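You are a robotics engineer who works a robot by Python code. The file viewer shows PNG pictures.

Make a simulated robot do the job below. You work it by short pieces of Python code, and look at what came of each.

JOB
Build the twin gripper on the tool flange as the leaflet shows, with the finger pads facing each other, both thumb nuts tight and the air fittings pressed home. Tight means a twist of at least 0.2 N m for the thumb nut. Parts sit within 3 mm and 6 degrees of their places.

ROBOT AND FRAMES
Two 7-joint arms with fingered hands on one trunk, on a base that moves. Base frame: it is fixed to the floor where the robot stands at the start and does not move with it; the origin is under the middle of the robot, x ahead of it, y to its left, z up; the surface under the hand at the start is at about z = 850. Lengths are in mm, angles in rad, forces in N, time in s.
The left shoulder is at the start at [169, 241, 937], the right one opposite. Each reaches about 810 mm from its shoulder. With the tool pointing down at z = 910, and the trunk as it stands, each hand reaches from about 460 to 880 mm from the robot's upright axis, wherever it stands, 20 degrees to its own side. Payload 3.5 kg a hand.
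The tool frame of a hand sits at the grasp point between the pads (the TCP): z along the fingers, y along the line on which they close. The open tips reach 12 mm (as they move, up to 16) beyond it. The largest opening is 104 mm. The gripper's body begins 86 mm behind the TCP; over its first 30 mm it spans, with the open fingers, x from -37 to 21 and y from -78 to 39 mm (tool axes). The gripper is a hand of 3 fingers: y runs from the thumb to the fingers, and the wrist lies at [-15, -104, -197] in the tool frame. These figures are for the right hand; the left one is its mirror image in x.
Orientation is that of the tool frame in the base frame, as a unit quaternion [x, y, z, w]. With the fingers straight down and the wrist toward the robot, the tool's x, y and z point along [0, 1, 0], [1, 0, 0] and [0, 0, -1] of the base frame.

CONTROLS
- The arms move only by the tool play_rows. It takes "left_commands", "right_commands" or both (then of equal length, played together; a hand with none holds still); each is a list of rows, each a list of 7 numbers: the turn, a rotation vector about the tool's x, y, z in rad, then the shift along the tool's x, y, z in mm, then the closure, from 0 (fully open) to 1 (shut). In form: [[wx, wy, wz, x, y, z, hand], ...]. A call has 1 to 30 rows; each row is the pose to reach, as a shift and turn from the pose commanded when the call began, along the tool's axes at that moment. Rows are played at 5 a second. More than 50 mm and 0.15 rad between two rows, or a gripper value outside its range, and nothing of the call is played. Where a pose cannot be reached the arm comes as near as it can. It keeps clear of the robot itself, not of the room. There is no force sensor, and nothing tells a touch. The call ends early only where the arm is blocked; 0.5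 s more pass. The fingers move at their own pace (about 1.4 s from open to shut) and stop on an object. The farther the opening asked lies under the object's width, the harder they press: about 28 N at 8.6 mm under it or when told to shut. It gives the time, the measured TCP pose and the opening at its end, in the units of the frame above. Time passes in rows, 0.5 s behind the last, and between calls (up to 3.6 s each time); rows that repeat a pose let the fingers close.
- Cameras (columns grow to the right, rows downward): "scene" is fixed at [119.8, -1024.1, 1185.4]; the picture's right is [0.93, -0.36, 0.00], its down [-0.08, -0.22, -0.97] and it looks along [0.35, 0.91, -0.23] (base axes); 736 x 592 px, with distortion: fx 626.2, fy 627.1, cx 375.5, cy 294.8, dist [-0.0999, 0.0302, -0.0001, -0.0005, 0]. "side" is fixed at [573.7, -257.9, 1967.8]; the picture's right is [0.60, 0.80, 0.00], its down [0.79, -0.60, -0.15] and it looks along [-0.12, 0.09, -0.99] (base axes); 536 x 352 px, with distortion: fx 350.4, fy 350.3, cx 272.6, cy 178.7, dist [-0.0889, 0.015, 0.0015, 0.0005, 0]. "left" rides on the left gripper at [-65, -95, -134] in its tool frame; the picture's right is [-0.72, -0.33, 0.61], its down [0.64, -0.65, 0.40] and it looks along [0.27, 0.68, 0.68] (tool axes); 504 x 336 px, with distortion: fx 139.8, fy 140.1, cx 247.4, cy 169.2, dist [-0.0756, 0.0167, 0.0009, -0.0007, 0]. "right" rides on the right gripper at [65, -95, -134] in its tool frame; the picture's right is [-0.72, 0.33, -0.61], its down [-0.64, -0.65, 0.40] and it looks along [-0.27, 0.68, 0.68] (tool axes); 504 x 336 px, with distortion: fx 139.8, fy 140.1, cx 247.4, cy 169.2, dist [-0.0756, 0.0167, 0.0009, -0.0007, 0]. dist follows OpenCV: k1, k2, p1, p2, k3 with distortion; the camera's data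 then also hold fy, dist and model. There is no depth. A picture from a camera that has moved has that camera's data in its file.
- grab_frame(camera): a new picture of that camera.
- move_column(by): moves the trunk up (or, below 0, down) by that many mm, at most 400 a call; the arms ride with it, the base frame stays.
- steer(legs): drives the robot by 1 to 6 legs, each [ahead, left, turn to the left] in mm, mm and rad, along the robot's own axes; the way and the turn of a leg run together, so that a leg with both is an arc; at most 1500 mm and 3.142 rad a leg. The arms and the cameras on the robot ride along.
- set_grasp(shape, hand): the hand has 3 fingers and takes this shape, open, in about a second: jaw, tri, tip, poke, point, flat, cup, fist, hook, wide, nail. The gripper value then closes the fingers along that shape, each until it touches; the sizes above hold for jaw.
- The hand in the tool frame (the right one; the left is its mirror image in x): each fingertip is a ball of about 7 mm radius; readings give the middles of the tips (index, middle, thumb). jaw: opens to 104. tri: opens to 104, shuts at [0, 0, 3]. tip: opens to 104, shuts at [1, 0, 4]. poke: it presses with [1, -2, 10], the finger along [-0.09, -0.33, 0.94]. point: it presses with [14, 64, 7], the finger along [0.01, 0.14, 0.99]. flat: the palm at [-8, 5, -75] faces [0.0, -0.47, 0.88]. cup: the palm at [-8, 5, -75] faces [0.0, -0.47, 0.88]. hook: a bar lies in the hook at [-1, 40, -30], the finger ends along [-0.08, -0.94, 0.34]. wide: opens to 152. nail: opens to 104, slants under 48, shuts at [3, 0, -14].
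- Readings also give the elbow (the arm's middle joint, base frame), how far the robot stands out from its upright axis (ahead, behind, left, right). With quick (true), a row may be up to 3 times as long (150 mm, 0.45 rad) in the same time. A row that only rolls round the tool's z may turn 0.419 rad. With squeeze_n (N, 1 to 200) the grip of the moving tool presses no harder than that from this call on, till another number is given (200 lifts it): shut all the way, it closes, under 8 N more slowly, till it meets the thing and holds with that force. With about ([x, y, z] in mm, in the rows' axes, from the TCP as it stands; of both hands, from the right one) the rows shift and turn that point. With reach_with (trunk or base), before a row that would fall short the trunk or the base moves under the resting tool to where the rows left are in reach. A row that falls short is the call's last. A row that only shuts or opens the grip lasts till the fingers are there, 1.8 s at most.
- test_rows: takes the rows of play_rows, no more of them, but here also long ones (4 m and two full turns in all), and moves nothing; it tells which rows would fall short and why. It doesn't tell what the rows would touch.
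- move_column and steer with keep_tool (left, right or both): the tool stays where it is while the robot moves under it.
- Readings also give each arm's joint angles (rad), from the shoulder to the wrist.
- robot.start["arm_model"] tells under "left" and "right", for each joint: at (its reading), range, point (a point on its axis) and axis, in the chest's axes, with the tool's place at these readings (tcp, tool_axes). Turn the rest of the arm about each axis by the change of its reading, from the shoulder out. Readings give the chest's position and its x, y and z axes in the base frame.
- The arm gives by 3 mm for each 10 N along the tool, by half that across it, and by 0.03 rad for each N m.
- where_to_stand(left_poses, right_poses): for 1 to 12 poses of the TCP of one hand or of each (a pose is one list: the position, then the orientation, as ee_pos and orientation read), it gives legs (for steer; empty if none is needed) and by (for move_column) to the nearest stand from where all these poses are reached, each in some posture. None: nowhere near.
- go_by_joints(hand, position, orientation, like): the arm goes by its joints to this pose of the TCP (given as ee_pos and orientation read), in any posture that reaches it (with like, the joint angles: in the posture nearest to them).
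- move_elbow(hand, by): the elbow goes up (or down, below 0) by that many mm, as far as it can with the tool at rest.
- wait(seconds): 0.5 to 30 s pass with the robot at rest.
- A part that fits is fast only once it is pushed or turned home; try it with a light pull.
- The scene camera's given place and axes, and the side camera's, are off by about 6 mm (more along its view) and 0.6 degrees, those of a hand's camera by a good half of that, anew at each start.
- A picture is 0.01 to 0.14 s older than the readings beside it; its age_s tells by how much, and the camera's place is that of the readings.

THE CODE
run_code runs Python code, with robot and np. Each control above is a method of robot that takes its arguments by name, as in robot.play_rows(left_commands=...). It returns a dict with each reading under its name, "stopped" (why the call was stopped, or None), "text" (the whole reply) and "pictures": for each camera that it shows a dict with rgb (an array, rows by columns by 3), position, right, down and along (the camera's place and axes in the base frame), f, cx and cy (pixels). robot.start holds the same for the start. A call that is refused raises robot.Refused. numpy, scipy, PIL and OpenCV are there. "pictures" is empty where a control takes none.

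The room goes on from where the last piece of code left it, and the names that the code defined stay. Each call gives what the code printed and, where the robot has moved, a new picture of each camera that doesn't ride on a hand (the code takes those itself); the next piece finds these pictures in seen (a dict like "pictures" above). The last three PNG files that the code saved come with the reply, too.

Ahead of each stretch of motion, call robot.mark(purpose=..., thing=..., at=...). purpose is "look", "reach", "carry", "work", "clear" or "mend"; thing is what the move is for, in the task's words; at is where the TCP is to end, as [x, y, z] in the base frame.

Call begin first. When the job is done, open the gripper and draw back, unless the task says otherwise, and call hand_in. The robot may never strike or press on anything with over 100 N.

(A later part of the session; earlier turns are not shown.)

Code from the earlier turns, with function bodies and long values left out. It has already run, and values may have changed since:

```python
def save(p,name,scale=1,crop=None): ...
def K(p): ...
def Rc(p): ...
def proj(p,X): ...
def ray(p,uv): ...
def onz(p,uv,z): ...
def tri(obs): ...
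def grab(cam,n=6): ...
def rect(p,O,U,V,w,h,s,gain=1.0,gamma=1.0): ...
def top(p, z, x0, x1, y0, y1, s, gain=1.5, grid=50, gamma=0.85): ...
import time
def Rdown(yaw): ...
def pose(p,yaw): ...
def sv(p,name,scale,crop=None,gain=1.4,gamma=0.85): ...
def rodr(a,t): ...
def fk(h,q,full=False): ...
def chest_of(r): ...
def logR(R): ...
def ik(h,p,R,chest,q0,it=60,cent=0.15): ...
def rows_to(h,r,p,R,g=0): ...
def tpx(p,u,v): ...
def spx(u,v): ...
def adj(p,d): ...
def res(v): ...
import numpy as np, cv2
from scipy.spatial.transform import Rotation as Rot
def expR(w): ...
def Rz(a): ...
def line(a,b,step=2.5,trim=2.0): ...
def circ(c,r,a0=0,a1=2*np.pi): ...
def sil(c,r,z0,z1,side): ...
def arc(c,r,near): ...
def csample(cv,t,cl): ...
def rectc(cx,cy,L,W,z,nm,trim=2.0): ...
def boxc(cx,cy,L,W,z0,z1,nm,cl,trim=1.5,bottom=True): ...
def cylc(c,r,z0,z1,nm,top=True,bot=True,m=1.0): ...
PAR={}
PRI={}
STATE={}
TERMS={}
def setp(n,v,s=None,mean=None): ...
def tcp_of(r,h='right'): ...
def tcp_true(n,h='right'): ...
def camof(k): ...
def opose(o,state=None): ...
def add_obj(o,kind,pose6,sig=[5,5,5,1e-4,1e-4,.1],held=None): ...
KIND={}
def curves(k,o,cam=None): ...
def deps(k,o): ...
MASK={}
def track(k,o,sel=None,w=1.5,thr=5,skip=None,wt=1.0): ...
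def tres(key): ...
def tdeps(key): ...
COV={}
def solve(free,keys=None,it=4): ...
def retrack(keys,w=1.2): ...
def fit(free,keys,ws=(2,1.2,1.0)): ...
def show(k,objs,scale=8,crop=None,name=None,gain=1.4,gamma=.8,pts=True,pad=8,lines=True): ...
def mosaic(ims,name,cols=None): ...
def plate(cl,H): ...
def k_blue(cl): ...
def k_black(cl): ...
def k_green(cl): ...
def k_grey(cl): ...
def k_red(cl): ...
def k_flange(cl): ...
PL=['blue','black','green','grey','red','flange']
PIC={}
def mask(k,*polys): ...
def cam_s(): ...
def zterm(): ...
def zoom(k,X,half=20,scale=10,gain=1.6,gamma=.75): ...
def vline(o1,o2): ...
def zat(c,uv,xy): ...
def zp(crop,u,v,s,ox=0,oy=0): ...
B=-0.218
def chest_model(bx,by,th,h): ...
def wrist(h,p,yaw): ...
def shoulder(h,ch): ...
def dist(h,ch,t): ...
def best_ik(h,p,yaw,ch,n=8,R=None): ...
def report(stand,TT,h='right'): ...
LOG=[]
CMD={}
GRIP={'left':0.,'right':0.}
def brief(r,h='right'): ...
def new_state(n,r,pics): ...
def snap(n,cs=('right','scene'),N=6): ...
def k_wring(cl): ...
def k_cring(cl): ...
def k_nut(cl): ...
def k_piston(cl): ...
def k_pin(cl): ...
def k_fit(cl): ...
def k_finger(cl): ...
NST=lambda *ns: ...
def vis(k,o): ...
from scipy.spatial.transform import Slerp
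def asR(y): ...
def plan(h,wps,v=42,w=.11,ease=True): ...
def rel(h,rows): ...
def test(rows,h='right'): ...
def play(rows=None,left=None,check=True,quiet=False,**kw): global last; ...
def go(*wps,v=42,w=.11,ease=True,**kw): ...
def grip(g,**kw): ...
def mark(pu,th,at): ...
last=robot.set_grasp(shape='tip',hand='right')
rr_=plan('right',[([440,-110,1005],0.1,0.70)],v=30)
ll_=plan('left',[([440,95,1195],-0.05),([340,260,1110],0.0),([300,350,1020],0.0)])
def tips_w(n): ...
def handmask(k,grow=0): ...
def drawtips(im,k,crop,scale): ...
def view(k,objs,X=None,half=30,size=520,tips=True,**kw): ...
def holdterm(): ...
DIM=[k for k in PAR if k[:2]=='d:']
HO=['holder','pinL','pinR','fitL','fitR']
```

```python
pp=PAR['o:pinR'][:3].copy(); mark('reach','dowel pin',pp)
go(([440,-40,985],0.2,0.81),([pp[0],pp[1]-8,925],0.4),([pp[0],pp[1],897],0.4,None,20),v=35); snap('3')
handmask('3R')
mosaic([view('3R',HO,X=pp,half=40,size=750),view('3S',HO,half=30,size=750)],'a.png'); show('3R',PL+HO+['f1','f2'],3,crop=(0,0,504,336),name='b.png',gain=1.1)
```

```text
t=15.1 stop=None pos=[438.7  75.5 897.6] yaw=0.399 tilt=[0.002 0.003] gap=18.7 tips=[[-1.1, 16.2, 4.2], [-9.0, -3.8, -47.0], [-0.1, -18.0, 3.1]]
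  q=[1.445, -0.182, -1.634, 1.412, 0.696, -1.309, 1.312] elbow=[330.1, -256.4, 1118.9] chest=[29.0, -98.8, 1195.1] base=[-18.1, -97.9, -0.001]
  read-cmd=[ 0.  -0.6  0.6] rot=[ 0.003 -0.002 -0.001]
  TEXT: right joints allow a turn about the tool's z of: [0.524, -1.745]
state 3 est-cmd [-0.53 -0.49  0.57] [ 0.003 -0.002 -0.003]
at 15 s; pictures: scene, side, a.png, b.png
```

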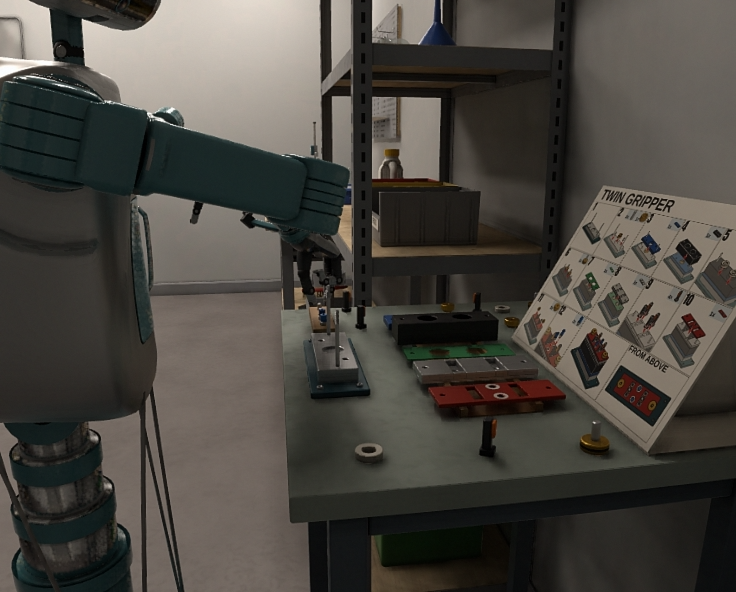

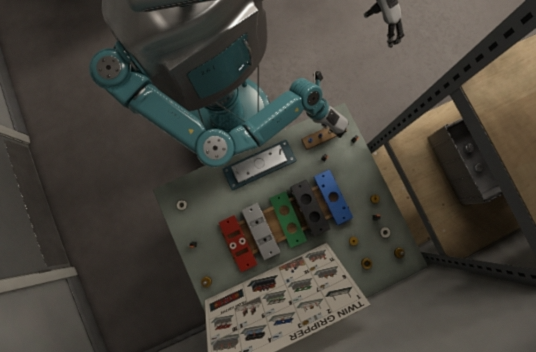

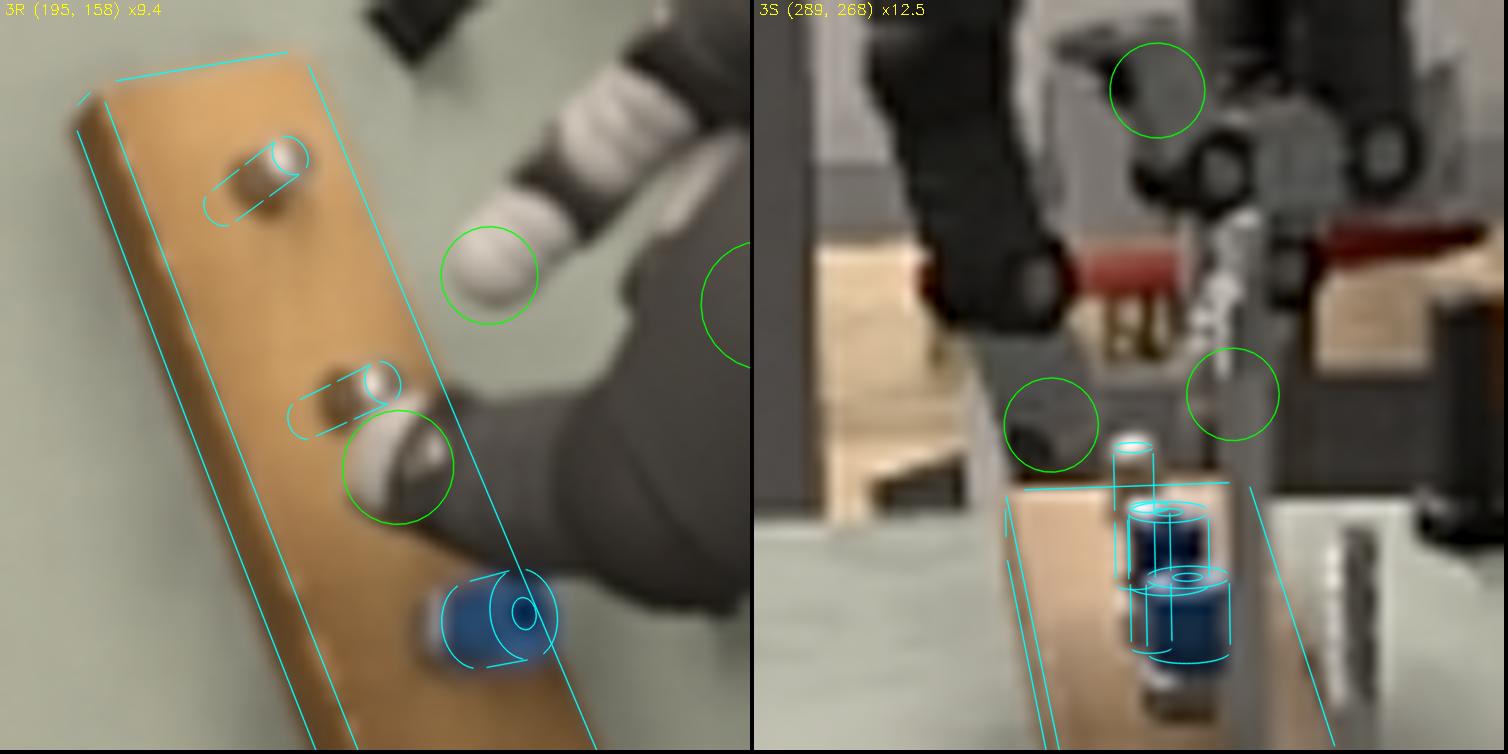

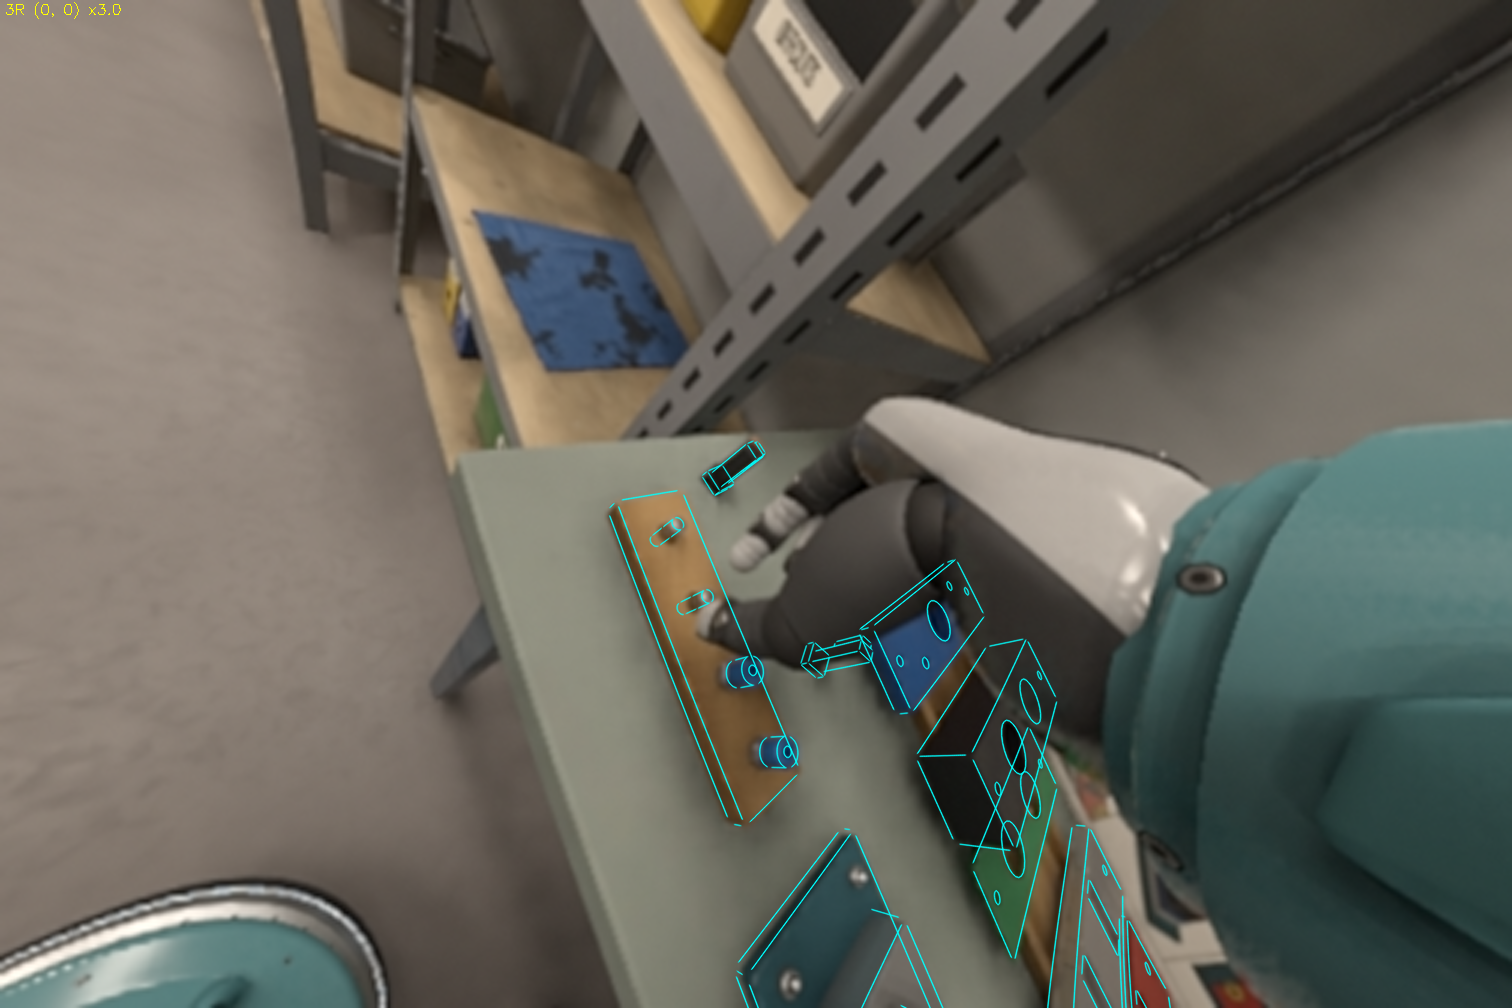

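```python
def reg(k,static,w=1.5):
    if PIC[k]['cam']=='right': handmask(k)
    for o,kw in static.items(): track(k,o,w=w,**kw)
reg('3R',{'holder':dict(sel='t'),'flange':dict(sel='Bt\\+x|Bt\\+y|Bt-y|t\\+x|t\\+y'),'pinL':dict(sel='ut|us'),'pinR':dict(sel='ut'),'fitL':dict(sel='ot|os|in'),'fitR':dict(sel='ot|os|in'),'blue':dict(sel='t-x|h-|d-'),'green':dict(sel='t-x|h-'),'black':dict(sel='b-x|t-x')})
STS=['0','1','2','3']
def globalfit(extra=[],ws=(1,1)):
    used={d for k in TERMS for d in tdeps(k)}
    fit([f for f in PAR if f in used and f in PRI and f not in FROZEN],list(TERMS),ws=ws)
FROZEN=set(); t0=time.time(); globalfit(); print(time.time()-t0)
for k in ['cam:right','cam:scene']+['o:'+o for o in ['flange','pinR']]+NST(*STS)+['d:pin']: print(k,PAR[k],COV[k].round(2))
def err(n): return tcp_true(n)[0]-STATE[n]['cmd'][0]
print(err('2'),err('3'))
```

```text
15.818876266479492
cam:right [ 1.256  2.981 -1.507  0.002 -0.003 -0.005] [0.98 0.94 0.96 0.   0.   0.  ]
cam:scene [ 2.443  0.988  1.339 -0.003  0.004 -0.004] [1.41 1.1  1.34 0.   0.   0.  ]
o:flange [ 385.029 -171.523  882.361    0.       0.       1.356] [0.89 0.88 1.04 0.   0.   0.  ]
o:pinR [438.167  75.408 878.647   0.      0.      0.   ] [0.97 0.96 1.07 0.   0.   0.  ]
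n:0:right [ 0.268 -0.007  0.38   0.    -0.     0.001] [0.26 0.27 0.25 0.   0.   0.  ]
n:1:right [-0.103  0.252  0.06  -0.    -0.     0.   ] [0.3  0.29 0.27 0.   0.   0.  ]
n:2:right [-0.431 -0.169 -0.088 -0.001  0.    -0.   ] [0.23 0.24 0.23 0.   0.   0.  ]
n:3:right [ 0.291 -0.051 -0.35   0.     0.    -0.   ] [0.33 0.33 0.29 0.   0.   0.  ]
d:pin [ 3.252 22.   ] [0.13 3.  ]
[-1.034 -0.261 -0.093] [-0.235 -0.541  0.216]
at 15 s; pictures: none, as the robot has not moved
```

```python
TIPOBS=[('2S',2,zp((322,228),905,405,11.667,704)),('2S',0,zp((322,228),1206,381,11.667,704)),('3R',2,zp((195,158),400,466,9.375)),('3R',0,zp((195,158),492,270,9.375)),('2R',2,zp((208,159),275,531,10)),('2R',0,zp((208,159),402,243,10))]
TERMS[('z','tips')]=dict(fn=lambda:np.concatenate([(proj(camof(k),tips_w(PIC[k]['state'])[i])[0]-uv)/.6 for k,i,uv in TIPOBS]),deps=['cam:scene','cam:right','n:2:right','n:3:right'],plain=1)
globalfit(ws=(1,)); print(PAR['cam:right'],PAR['o:pinR'],PAR['o:flange'],err('3'),tres(('z','tips')))
pp=PAR['o:pinR'][:3].copy(); e=(err('3')+[-.3,-.3,.2])/2; R_=Rdown(0.4)
tg=pp-R_@[0,-0.4,0]-e; tg[2]=878.7-e[2]; print(tg)
go((tg+[0,0,6],0.4,None,10),(tg,0.4,None,5),ease=False)
grip(1.0,squeeze_n=8); snap('4')
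mosaic([view('4R',HO,half=30,size=750),view('4S',[],half=25,size=750)],'a.png')
```

```text
[ 0.838  2.829 -1.536  0.002 -0.003 -0.005] [438.002  75.775 878.511   0.      0.      0.   ] [ 384.942 -171.151  882.231    0.       0.       1.356] [-0.194 -0.541  0.253] [-0.04  -0.424  0.583 -0.378 -0.212 -0.21  -0.32   0.585  0.132 -0.245 -0.617  0.31 ]
[438.617  76.351 878.473]
t=16.0 stop=None pos=[438.1  76.4 879.7] yaw=0.396 tilt=[-0.001  0.003] gap=18.7 tips=[[-1.1, 16.2, 4.2], [-9.0, -3.8, -47.0], [-0.1, -18.0, 3.1]]
  q=[1.372, -0.182, -1.611, 1.389, 0.627, -1.309, 1.283] elbow=[321.6, -256.7, 1098.6] chest=[29.3, -98.8, 1194.7] base=[-18.1, -97.9, -0.001]
  read-cmd=[-0.5  0.   1.2] rot=[ 0.003  0.001 -0.004]
  TEXT: right joints allow a turn about the tool's z of: [0.524, -1.745]
t=17.5 stop=None pos=[437.9  76.5 880.1] yaw=0.396 tilt=[0.002 0.003] gap=4.2 tips=[[0.8, 8.3, 3.7], [-8.9, -3.1, -51.8], [0.5, -8.1, 3.2]]
  q=[1.372, -0.182, -1.613, 1.389, 0.627, -1.309, 1.283] elbow=[322.6, -256.1, 1097.8] chest=[29.2, -98.8, 1194.7] base=[-18.1, -97.9, -0.001]
  read-cmd=[-0.7  0.1  1.6] rot=[ 0.003 -0.002 -0.004]
  TEXT: right joints allow a turn about the tool's z of: [0.524, -1.745]
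state 4 est-cmd [-0.89  0.05  1.84] [ 0.004 -0.003 -0.004]
at 18 s; pictures: scene, side, a.png
```

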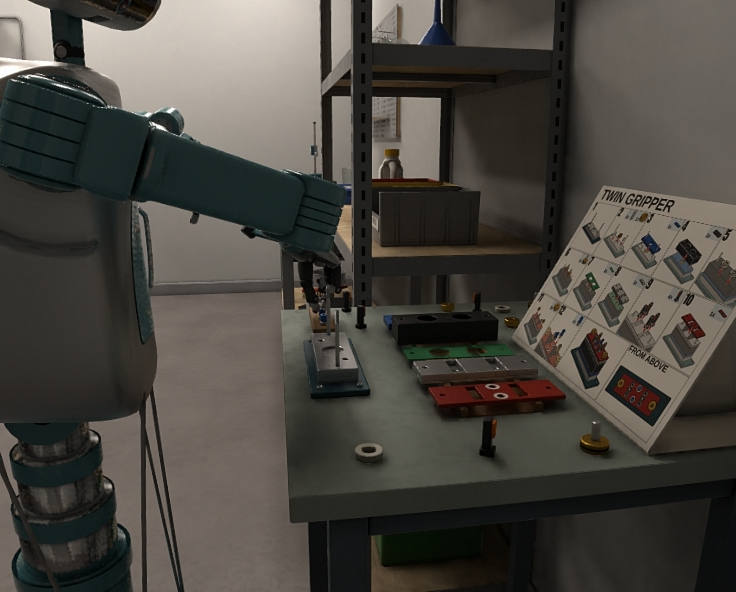

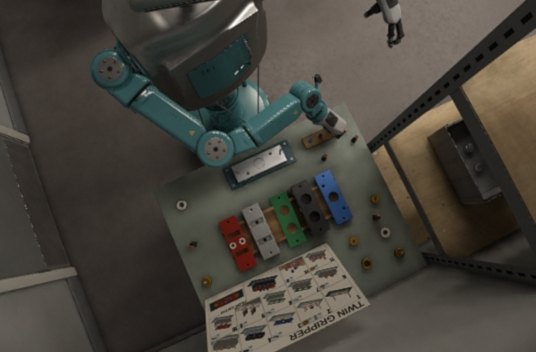

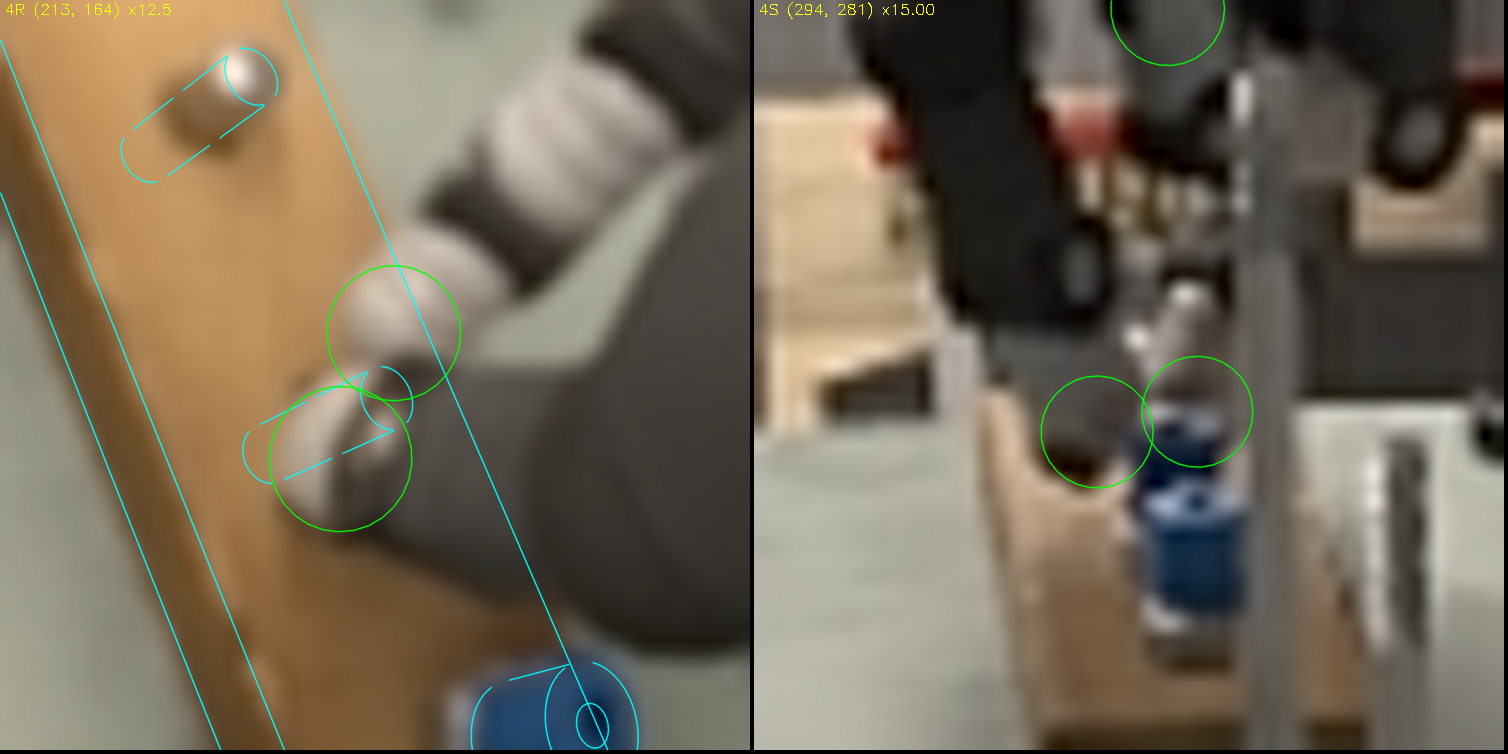

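```python
HREG={'holder':dict(sel='t'),'flange':dict(sel='Bt\\+x|Bt\\+y|Bt-y|t\\+x|t\\+y'),'fitL':dict(sel='ot|os|in'),'fitR':dict(sel='ot|os|in'),'blue':dict(sel='t-x|h-|d-'),'black':dict(sel='b-x|t-x')}
def locate(n,static,extra=[]):
    reg(n+'R',static); keys=[(n+'R',o) for o in static]; fit(NST(n)+['o:'+o for o in extra],keys,ws=(1.5,1)); p,R=tcp_true(n)
    print('true',n,p.round(2),'true-cmd',err(n).round(2),logR(R@STATE[n]['cmd'][1].T).round(4),'n',PAR['n:%s:right'%n][:3].round(2),'sd',COV['n:%s:right'%n][:3].round(2))
locate('4',HREG)
c=CMD['right'][0]; mark('carry','dowel pin',[381,-123,910])
go((c+[0,0,16],0.4,None,6),(c+[-5,-8,50],0.3,None,25),ease=False); snap('5')
mosaic([view('5R',[],half=25,size=750),view('5S',[],half=25,size=750)],'a.png')
```

```text
true 4 [438.32  75.76 879.68] true-cmd [-0.3  -0.59  1.21] [ 0.005 -0.002 -0.005] n [ 0.58 -0.64 -0.64] sd [0.12 0.13 0.16]
t=19.8 stop=None pos=[433.7  69.7 929.1] yaw=0.304 tilt=[ 0.    -0.003] gap=0.0 tips=[[2.1, 2.4, 4.0], [-8.9, -3.1, -51.8], [-0.3, -7.0, 3.5]]
  q=[1.436, -0.188, -1.527, 1.463, 0.67, -1.482, 1.34] elbow=[327.3, -255.2, 1116.2] chest=[29.3, -98.8, 1194.7] base=[-18.1, -97.9, -0.001]
  read-cmd=[0.1 1.3 0.6] rot=[-0.003 -0.     0.004]
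  TEXT: right joints allow a turn about the tool's z of: [0.524, -1.92]
state 5 est-cmd [0.7  0.88 0.62] [-0.003 -0.     0.004]
at 24 s; pictures: scene, side, a.png
```

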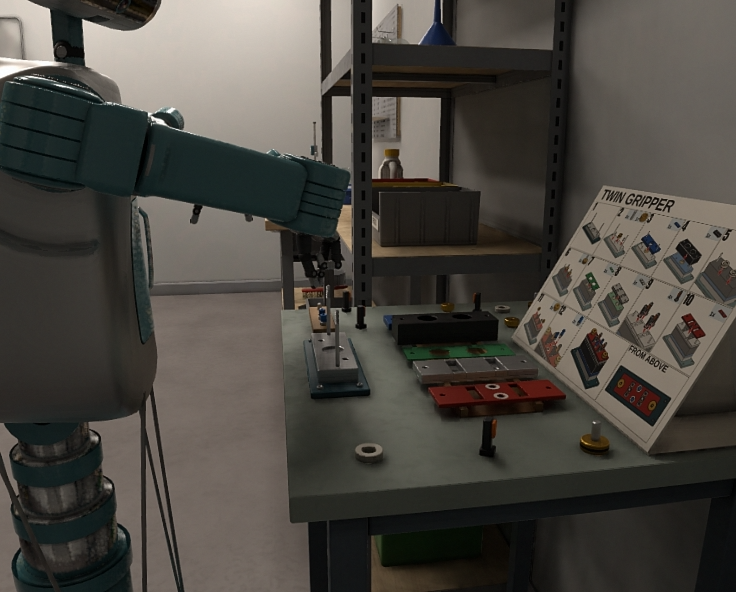

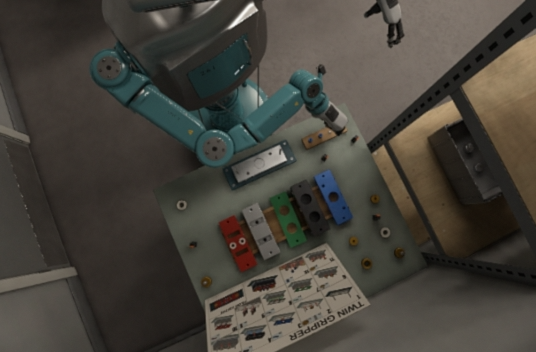

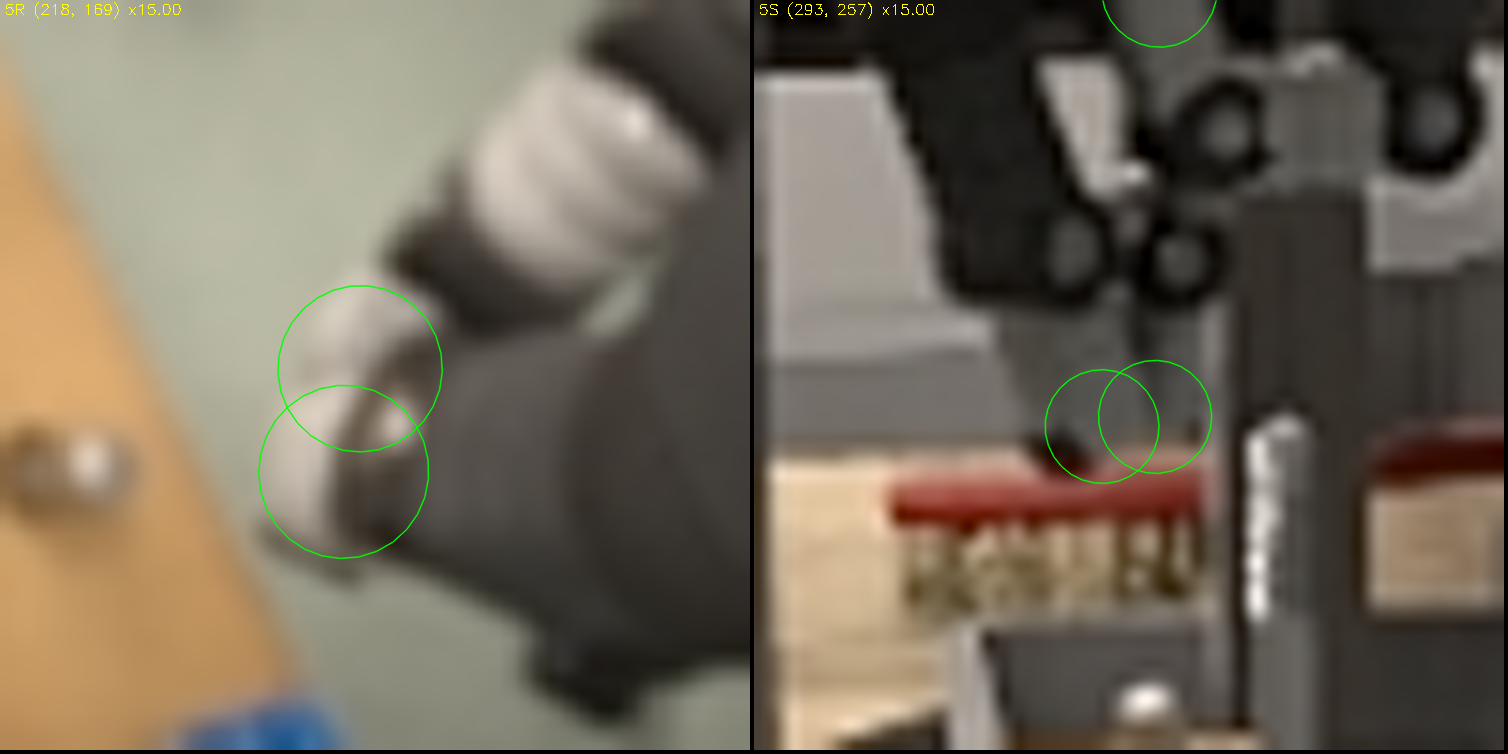

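```python
locate('5',HREG)
mosaic([view('5R',HO,X=[440,85,872],half=35,size=750,pts=False,tips=False),view('5R',[],X=[440,85,872],half=35,size=750,tips=False),view('3R',[],X=[440,85,872],half=25,size=750,tips=False),view('5S',[],X=[440,85,872],half=14,size=750,tips=False)],'a.png',2)
```

```text
true 5 [434.32  68.6  928.55] true-cmd [0.7  0.25 0.08] [-0.003  0.001  0.004] n [ 0.   -0.63 -0.54] sd [0.12 0.14 0.2 ]
at 24 s; pictures: a.png
```

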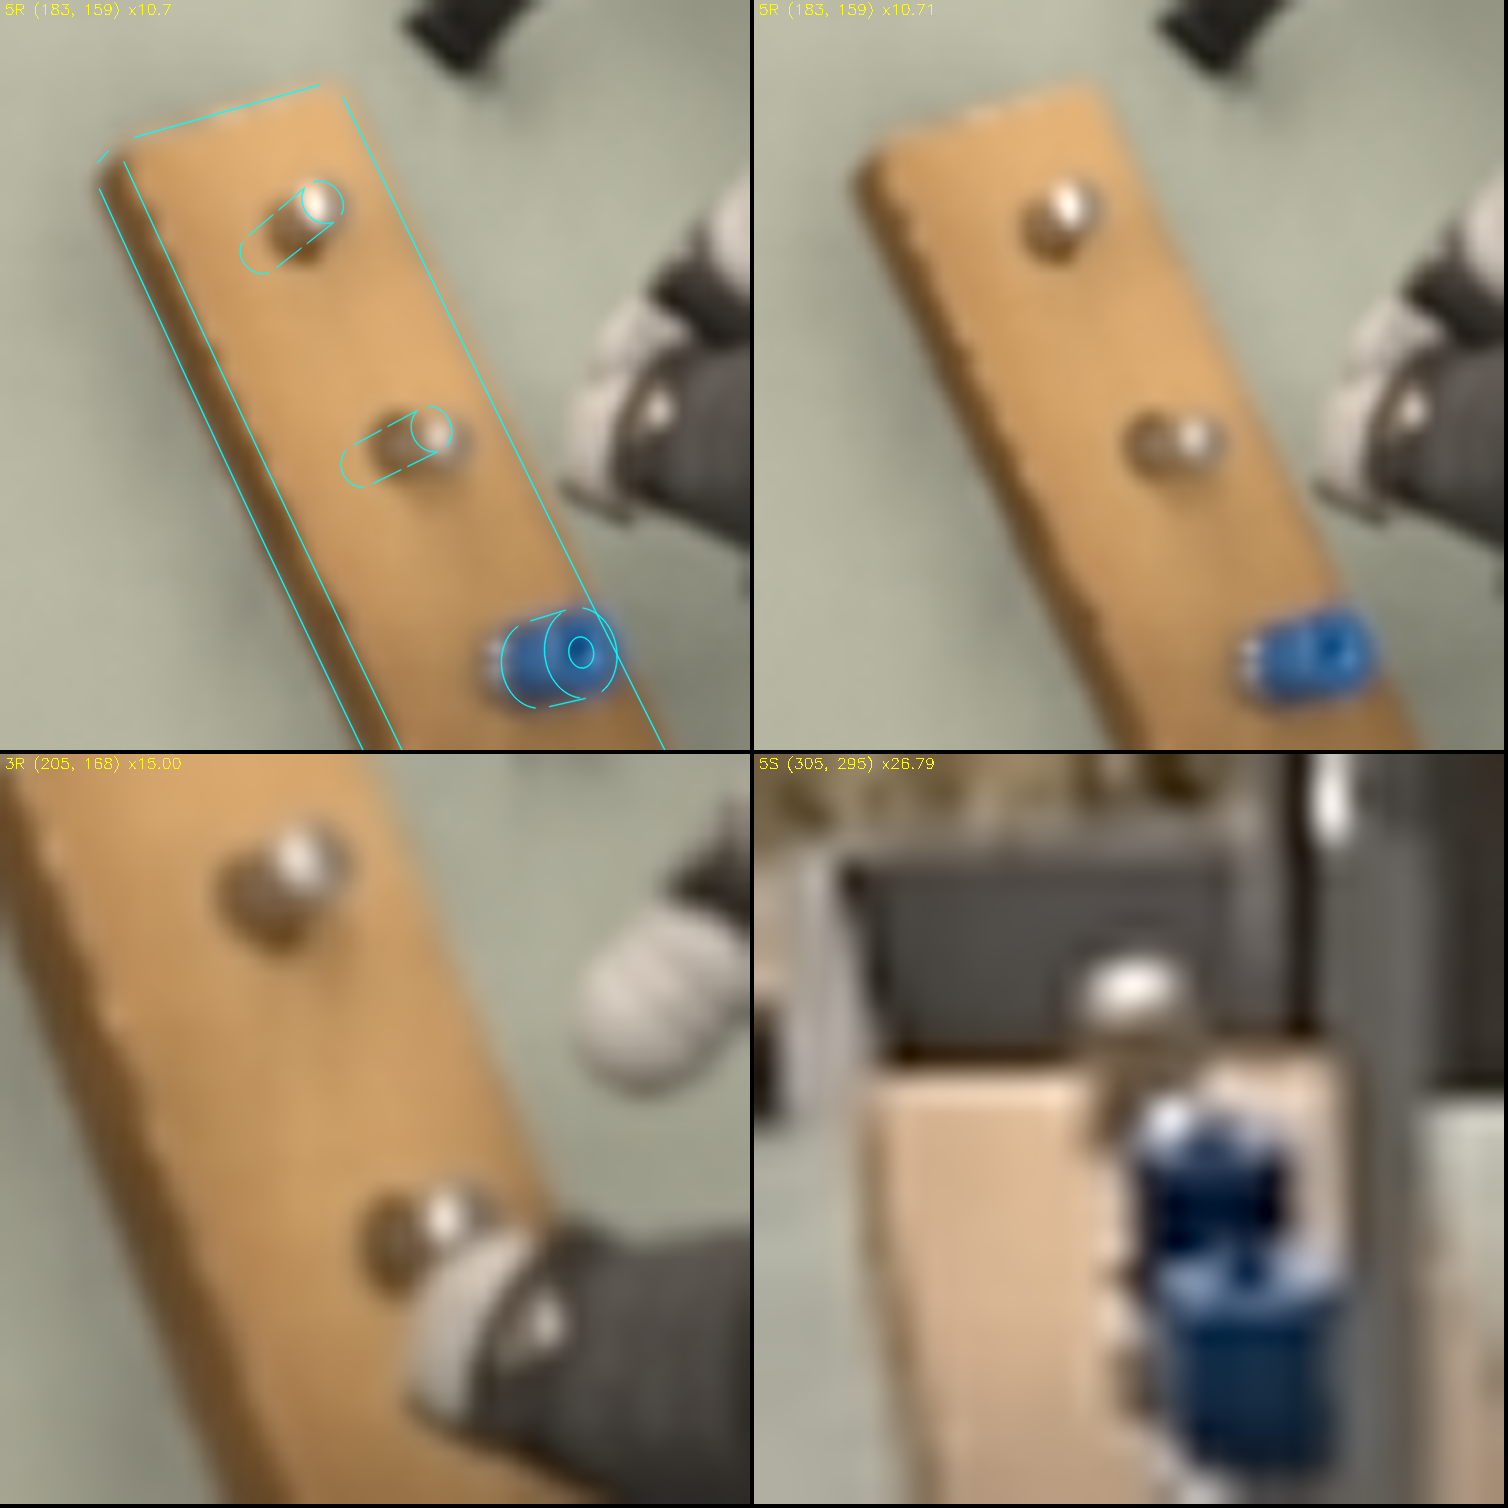

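```python
c5=camof('5R'); pp0=PAR['o:pinR'][:3].copy(); uv=proj(c5,pp0)[0]+[1.2,0.37]; pp=onz(c5,[uv],pp0[2])[0]; print(pp0,pp,Rdown(.3).T@(pp-pp0))
for k in [k for k in TERMS if k[1]=='pinR']: del TERMS[k]
del TERMS[('z','holder')]
e=np.array([0.0,-0.2,1.1]); tg=pp-Rdown(.3)@[0.7,-0.2,0]-e; tg[2]=877.0-e[2]; print(tg)
mark('mend','dowel pin',tg)
go((tg+[0,0,28],.3,.81,12),(tg+[0,0,5],.3,None,9),(tg,.3,None,3),ease=False); snap('6'); locate('6',HREG)
mosaic([view('6R',['holder'],half=25,size=750,pts=False),view('6S',[],half=25,size=750)],'a.png')
```

```text
[438.002  75.775 878.511] [439.305  74.136 878.511] [-1.952  0.761  0.   ]
[439.703  73.726 875.9  ]
t=26.9 stop=None pos=[438.5  74.9 875.5] yaw=0.304 tilt=[ 0.    -0.003] gap=19.8 tips=[[0.0, 16.0, 3.9], [-8.9, -2.6, -47.1], [-0.8, -17.3, 3.2]]
  q=[1.344, -0.209, -1.593, 1.358, 0.588, -1.375, 1.34] elbow=[321.3, -249.9, 1088.6] chest=[29.3, -98.8, 1194.7] base=[-18.1, -97.9, -0.001]
  read-cmd=[-1.2  1.2 -0.4] rot=[-0.003 -0.     0.004]
  TEXT: right joints allow a turn about the tool's z of: [0.524, -1.745]
state 6 est-cmd [-0.91  0.3   0.62] [-0.003 -0.001  0.003]
true 6 [439.66  73.85 876.22] true-cmd [-0.04  0.12  0.32] [-0.002  0.     0.003] n [ 0.86 -0.19 -0.31] sd [0.12 0.14 0.16]
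at 27 s; pictures: scene, side, a.png
```

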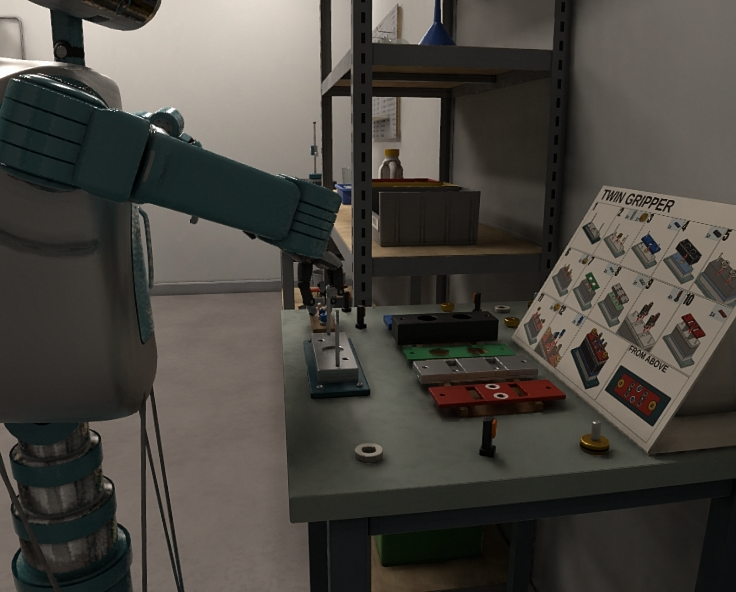

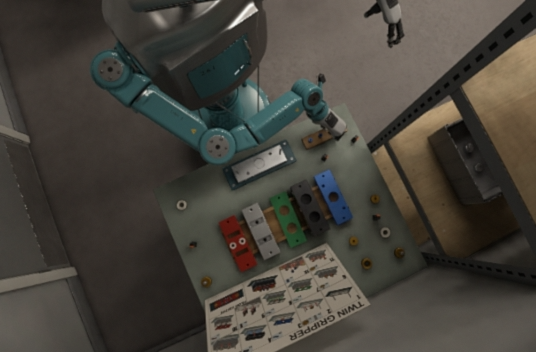

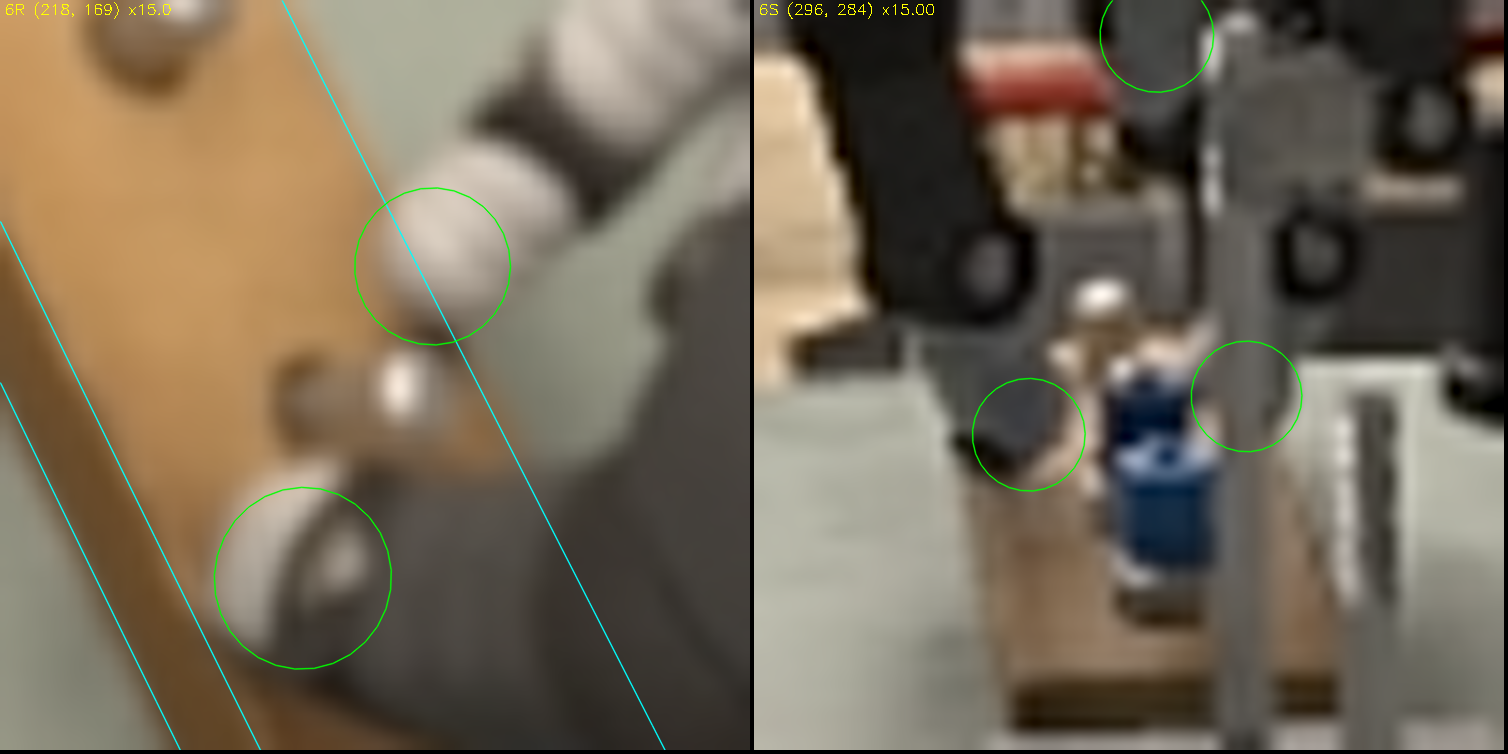

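```python
grip(1.0,squeeze_n=10); snap('7'); locate('7',HREG)
mosaic([view('7R',['holder'],half=25,size=750,pts=False),view('7S',[],half=25,size=750)],'a.png')
```

```text
t=28.4 stop=None pos=[438.6  75.1 875.7] yaw=0.304 tilt=[ 0.    -0.003] gap=6.0 tips=[[0.9, 8.5, 4.0], [-9.1, -3.3, -51.8], [0.5, -8.9, 2.3]]
  q=[1.344, -0.209, -1.593, 1.358, 0.588, -1.375, 1.34] elbow=[321.3, -249.9, 1088.6] chest=[29.3, -98.7, 1194.7] base=[-18.1, -97.9, -0.001]
  read-cmd=[-1.1  1.4 -0.2] rot=[-0.003 -0.     0.004]
  TEXT: right joints allow a turn about the tool's z of: [0.524, -1.745]
state 7 est-cmd [-0.78  0.46  0.8 ] [-0.003 -0.001  0.003]
true 7 [439.93  73.89 876.36] true-cmd [0.22 0.16 0.46] [-0.002  0.     0.003] n [ 1.   -0.3  -0.33] sd [0.11 0.13 0.16]
at 28 s; pictures: scene, side, a.png
```

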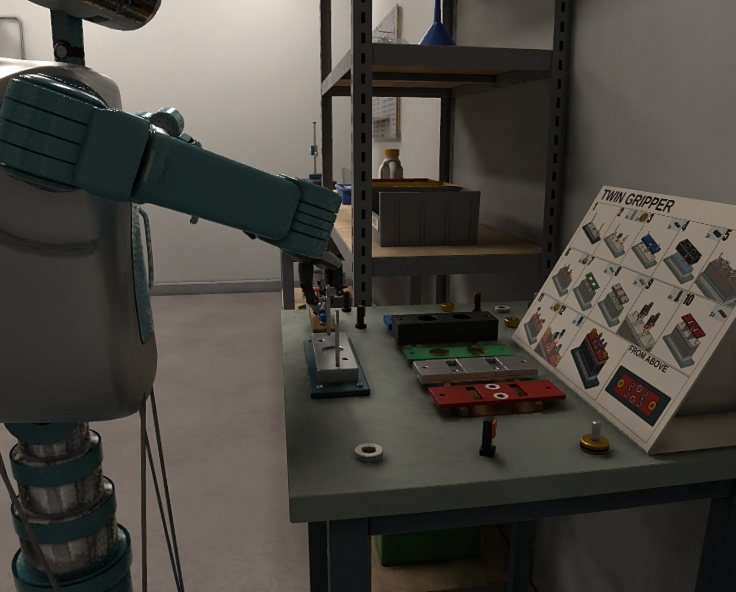

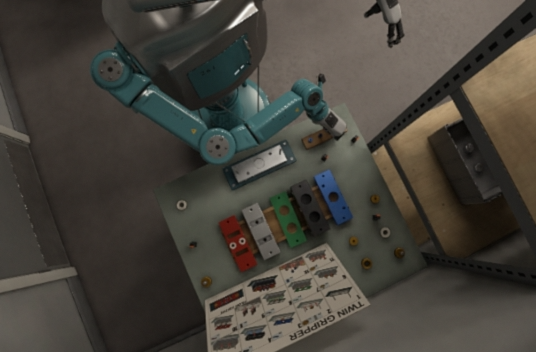

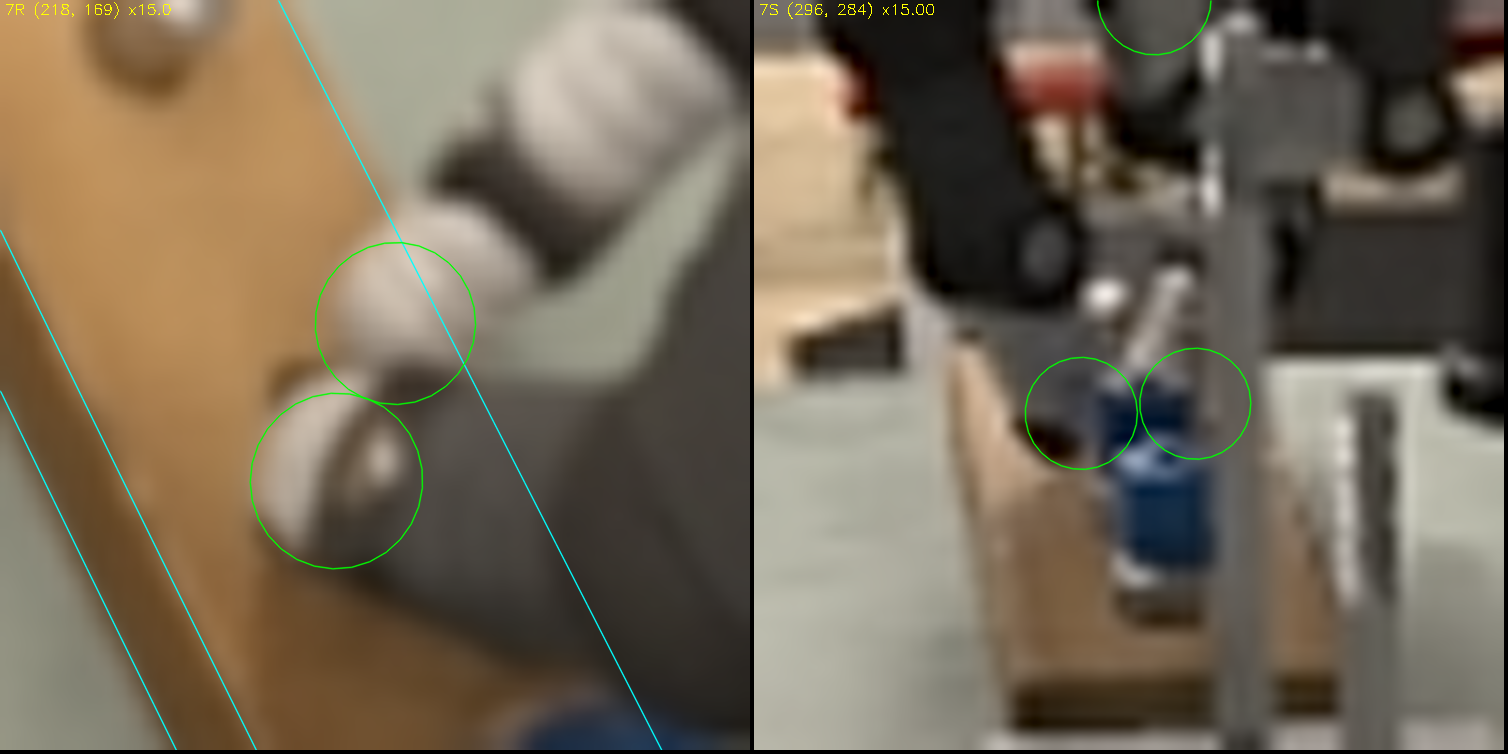

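```python
c=CMD['right'][0]; mark('carry','dowel pin',[381,-123,910])
go((c+[0,0,15],0.3,None,4),(c+[0,0,50],0.3,None,14),ease=False); snap('8'); locate('8',HREG)
mosaic([view('8R',[],half=22,size=750,tips=False),view('8S',[],half=22,size=750,tips=False)],'a.png')
```

```text
t=30.3 stop=None pos=[439.4  74.6 926.4] yaw=0.304 tilt=[ 0.    -0.003] gap=6.1 tips=[[0.9, 8.5, 4.0], [-8.0, -2.4, -55.9], [0.0, -9.3, 2.8]]
  q=[1.431, -0.206, -1.522, 1.419, 0.663, -1.463, 1.319] elbow=[325.2, -253.0, 1114.9] chest=[29.0, -98.7, 1196.7] base=[-18.1, -97.9, -0.001]
  read-cmd=[-0.3  0.9  0.5] rot=[-0.003 -0.     0.004]
  TEXT: right joints allow a turn about the tool's z of: [0.524, -1.745]
state 8 est-cmd [-0.66  0.65  1.35] [-0.003 -0.001  0.003]
true 8 [439.31  73.94 926.4 ] true-cmd [-0.39  0.22  0.5 ] [-0.002 -0.     0.003] n [ 0.27 -0.43 -0.84] sd [0.12 0.15 0.2 ]
at 30 s; pictures: scene, side, a.png
```

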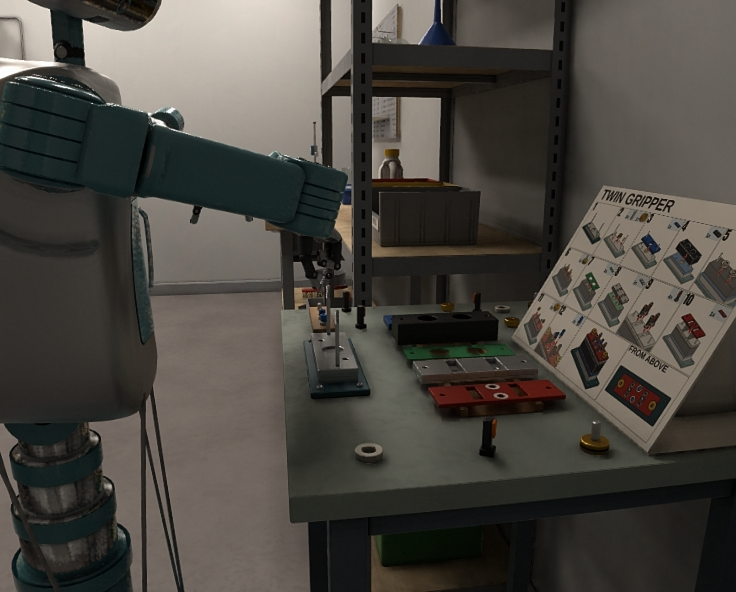

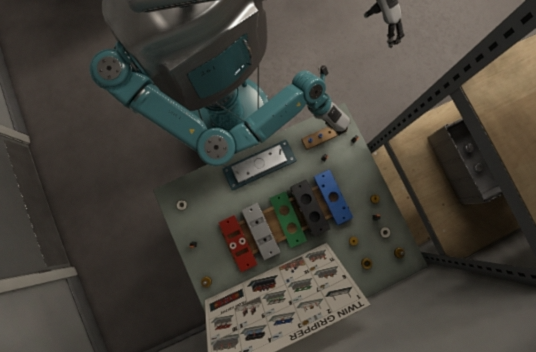

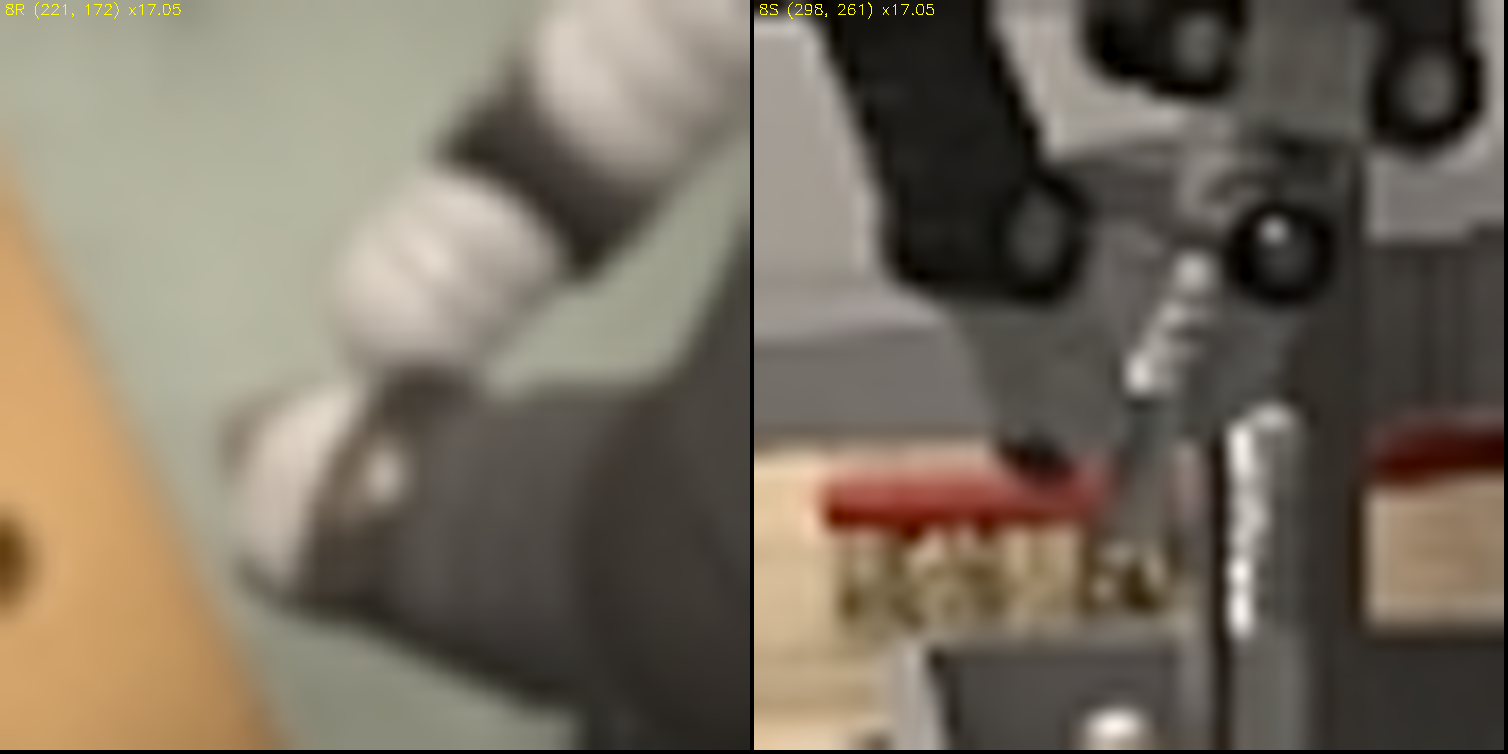

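```python
def fl(u,v,z=0): p,R=opose('flange'); return p+R@[u,v,z]
B=PAR['o:flange'][5]-np.pi/2; ea=np.array([np.cos(B),np.sin(B),0]); eb=np.array([-np.sin(B),np.cos(B),0])
print(PAR['d:blue'],PAR['d:flange'])
HL=fl(45,14); HR=fl(-45,-14); print(HL,HR); Y=B-0.3
mark('carry','dowel pin',HL+[0,0,12])
go(([425,20,975],0.1),([395,-85,998],-0.3),(HL+[0,-2,100],Y),(HL+[0,0,45],Y,None,28),(HL+[0,0,28],Y,None,10),v=36); snap('9')
FREG={'flange':dict(sel='t|Bt|d|c')}
handmask('9R'); 
mosaic([view('9R',['flange'],half=30,size=750,pts=False),view('9S',['flange'],X=HL+[0,0,15],half=22,size=750,tips=False,pts=False,lines=False)],'a.png');show('9R',PL+HO,3,crop=(0,0,504,336),name='b.png',gain=1.1)
```

```text
[15.412 45.005 13.996  3.744] [170.406  55.54   20.757  17.144   4.35    2.779  82.504 230.277  80.32    8.378]
[ 380.837 -124.203  882.231] [ 389.046 -218.1    882.231]
t=33.4 stop=None pos=[ 381.3 -121.5  911.3] yaw=-0.512 tilt=[0.001 0.003] gap=0.1 tips=[[1.5, 4.4, 4.0], [-9.3, -1.2, -58.3], [-1.2, -6.1, 2.7]]
  q=[1.772, 0.089, -1.915, 2.03, 1.077, -1.752, 2.489] elbow=[353.5, -340.9, 1204.8] chest=[29.3, -99.2, 1195.3] base=[-18.1, -97.9, -0.001]
  read-cmd=[0.5 2.7 1.1] rot=[ 0.003 -0.001  0.003]
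  TEXT: right joints allow a turn about the tool's z of: [0.698, -1.92]
state 9 est-cmd [0.29 2.23 1.16] [ 0.002 -0.001  0.002]
at 35 s; pictures: scene, side, a.png, b.png
```

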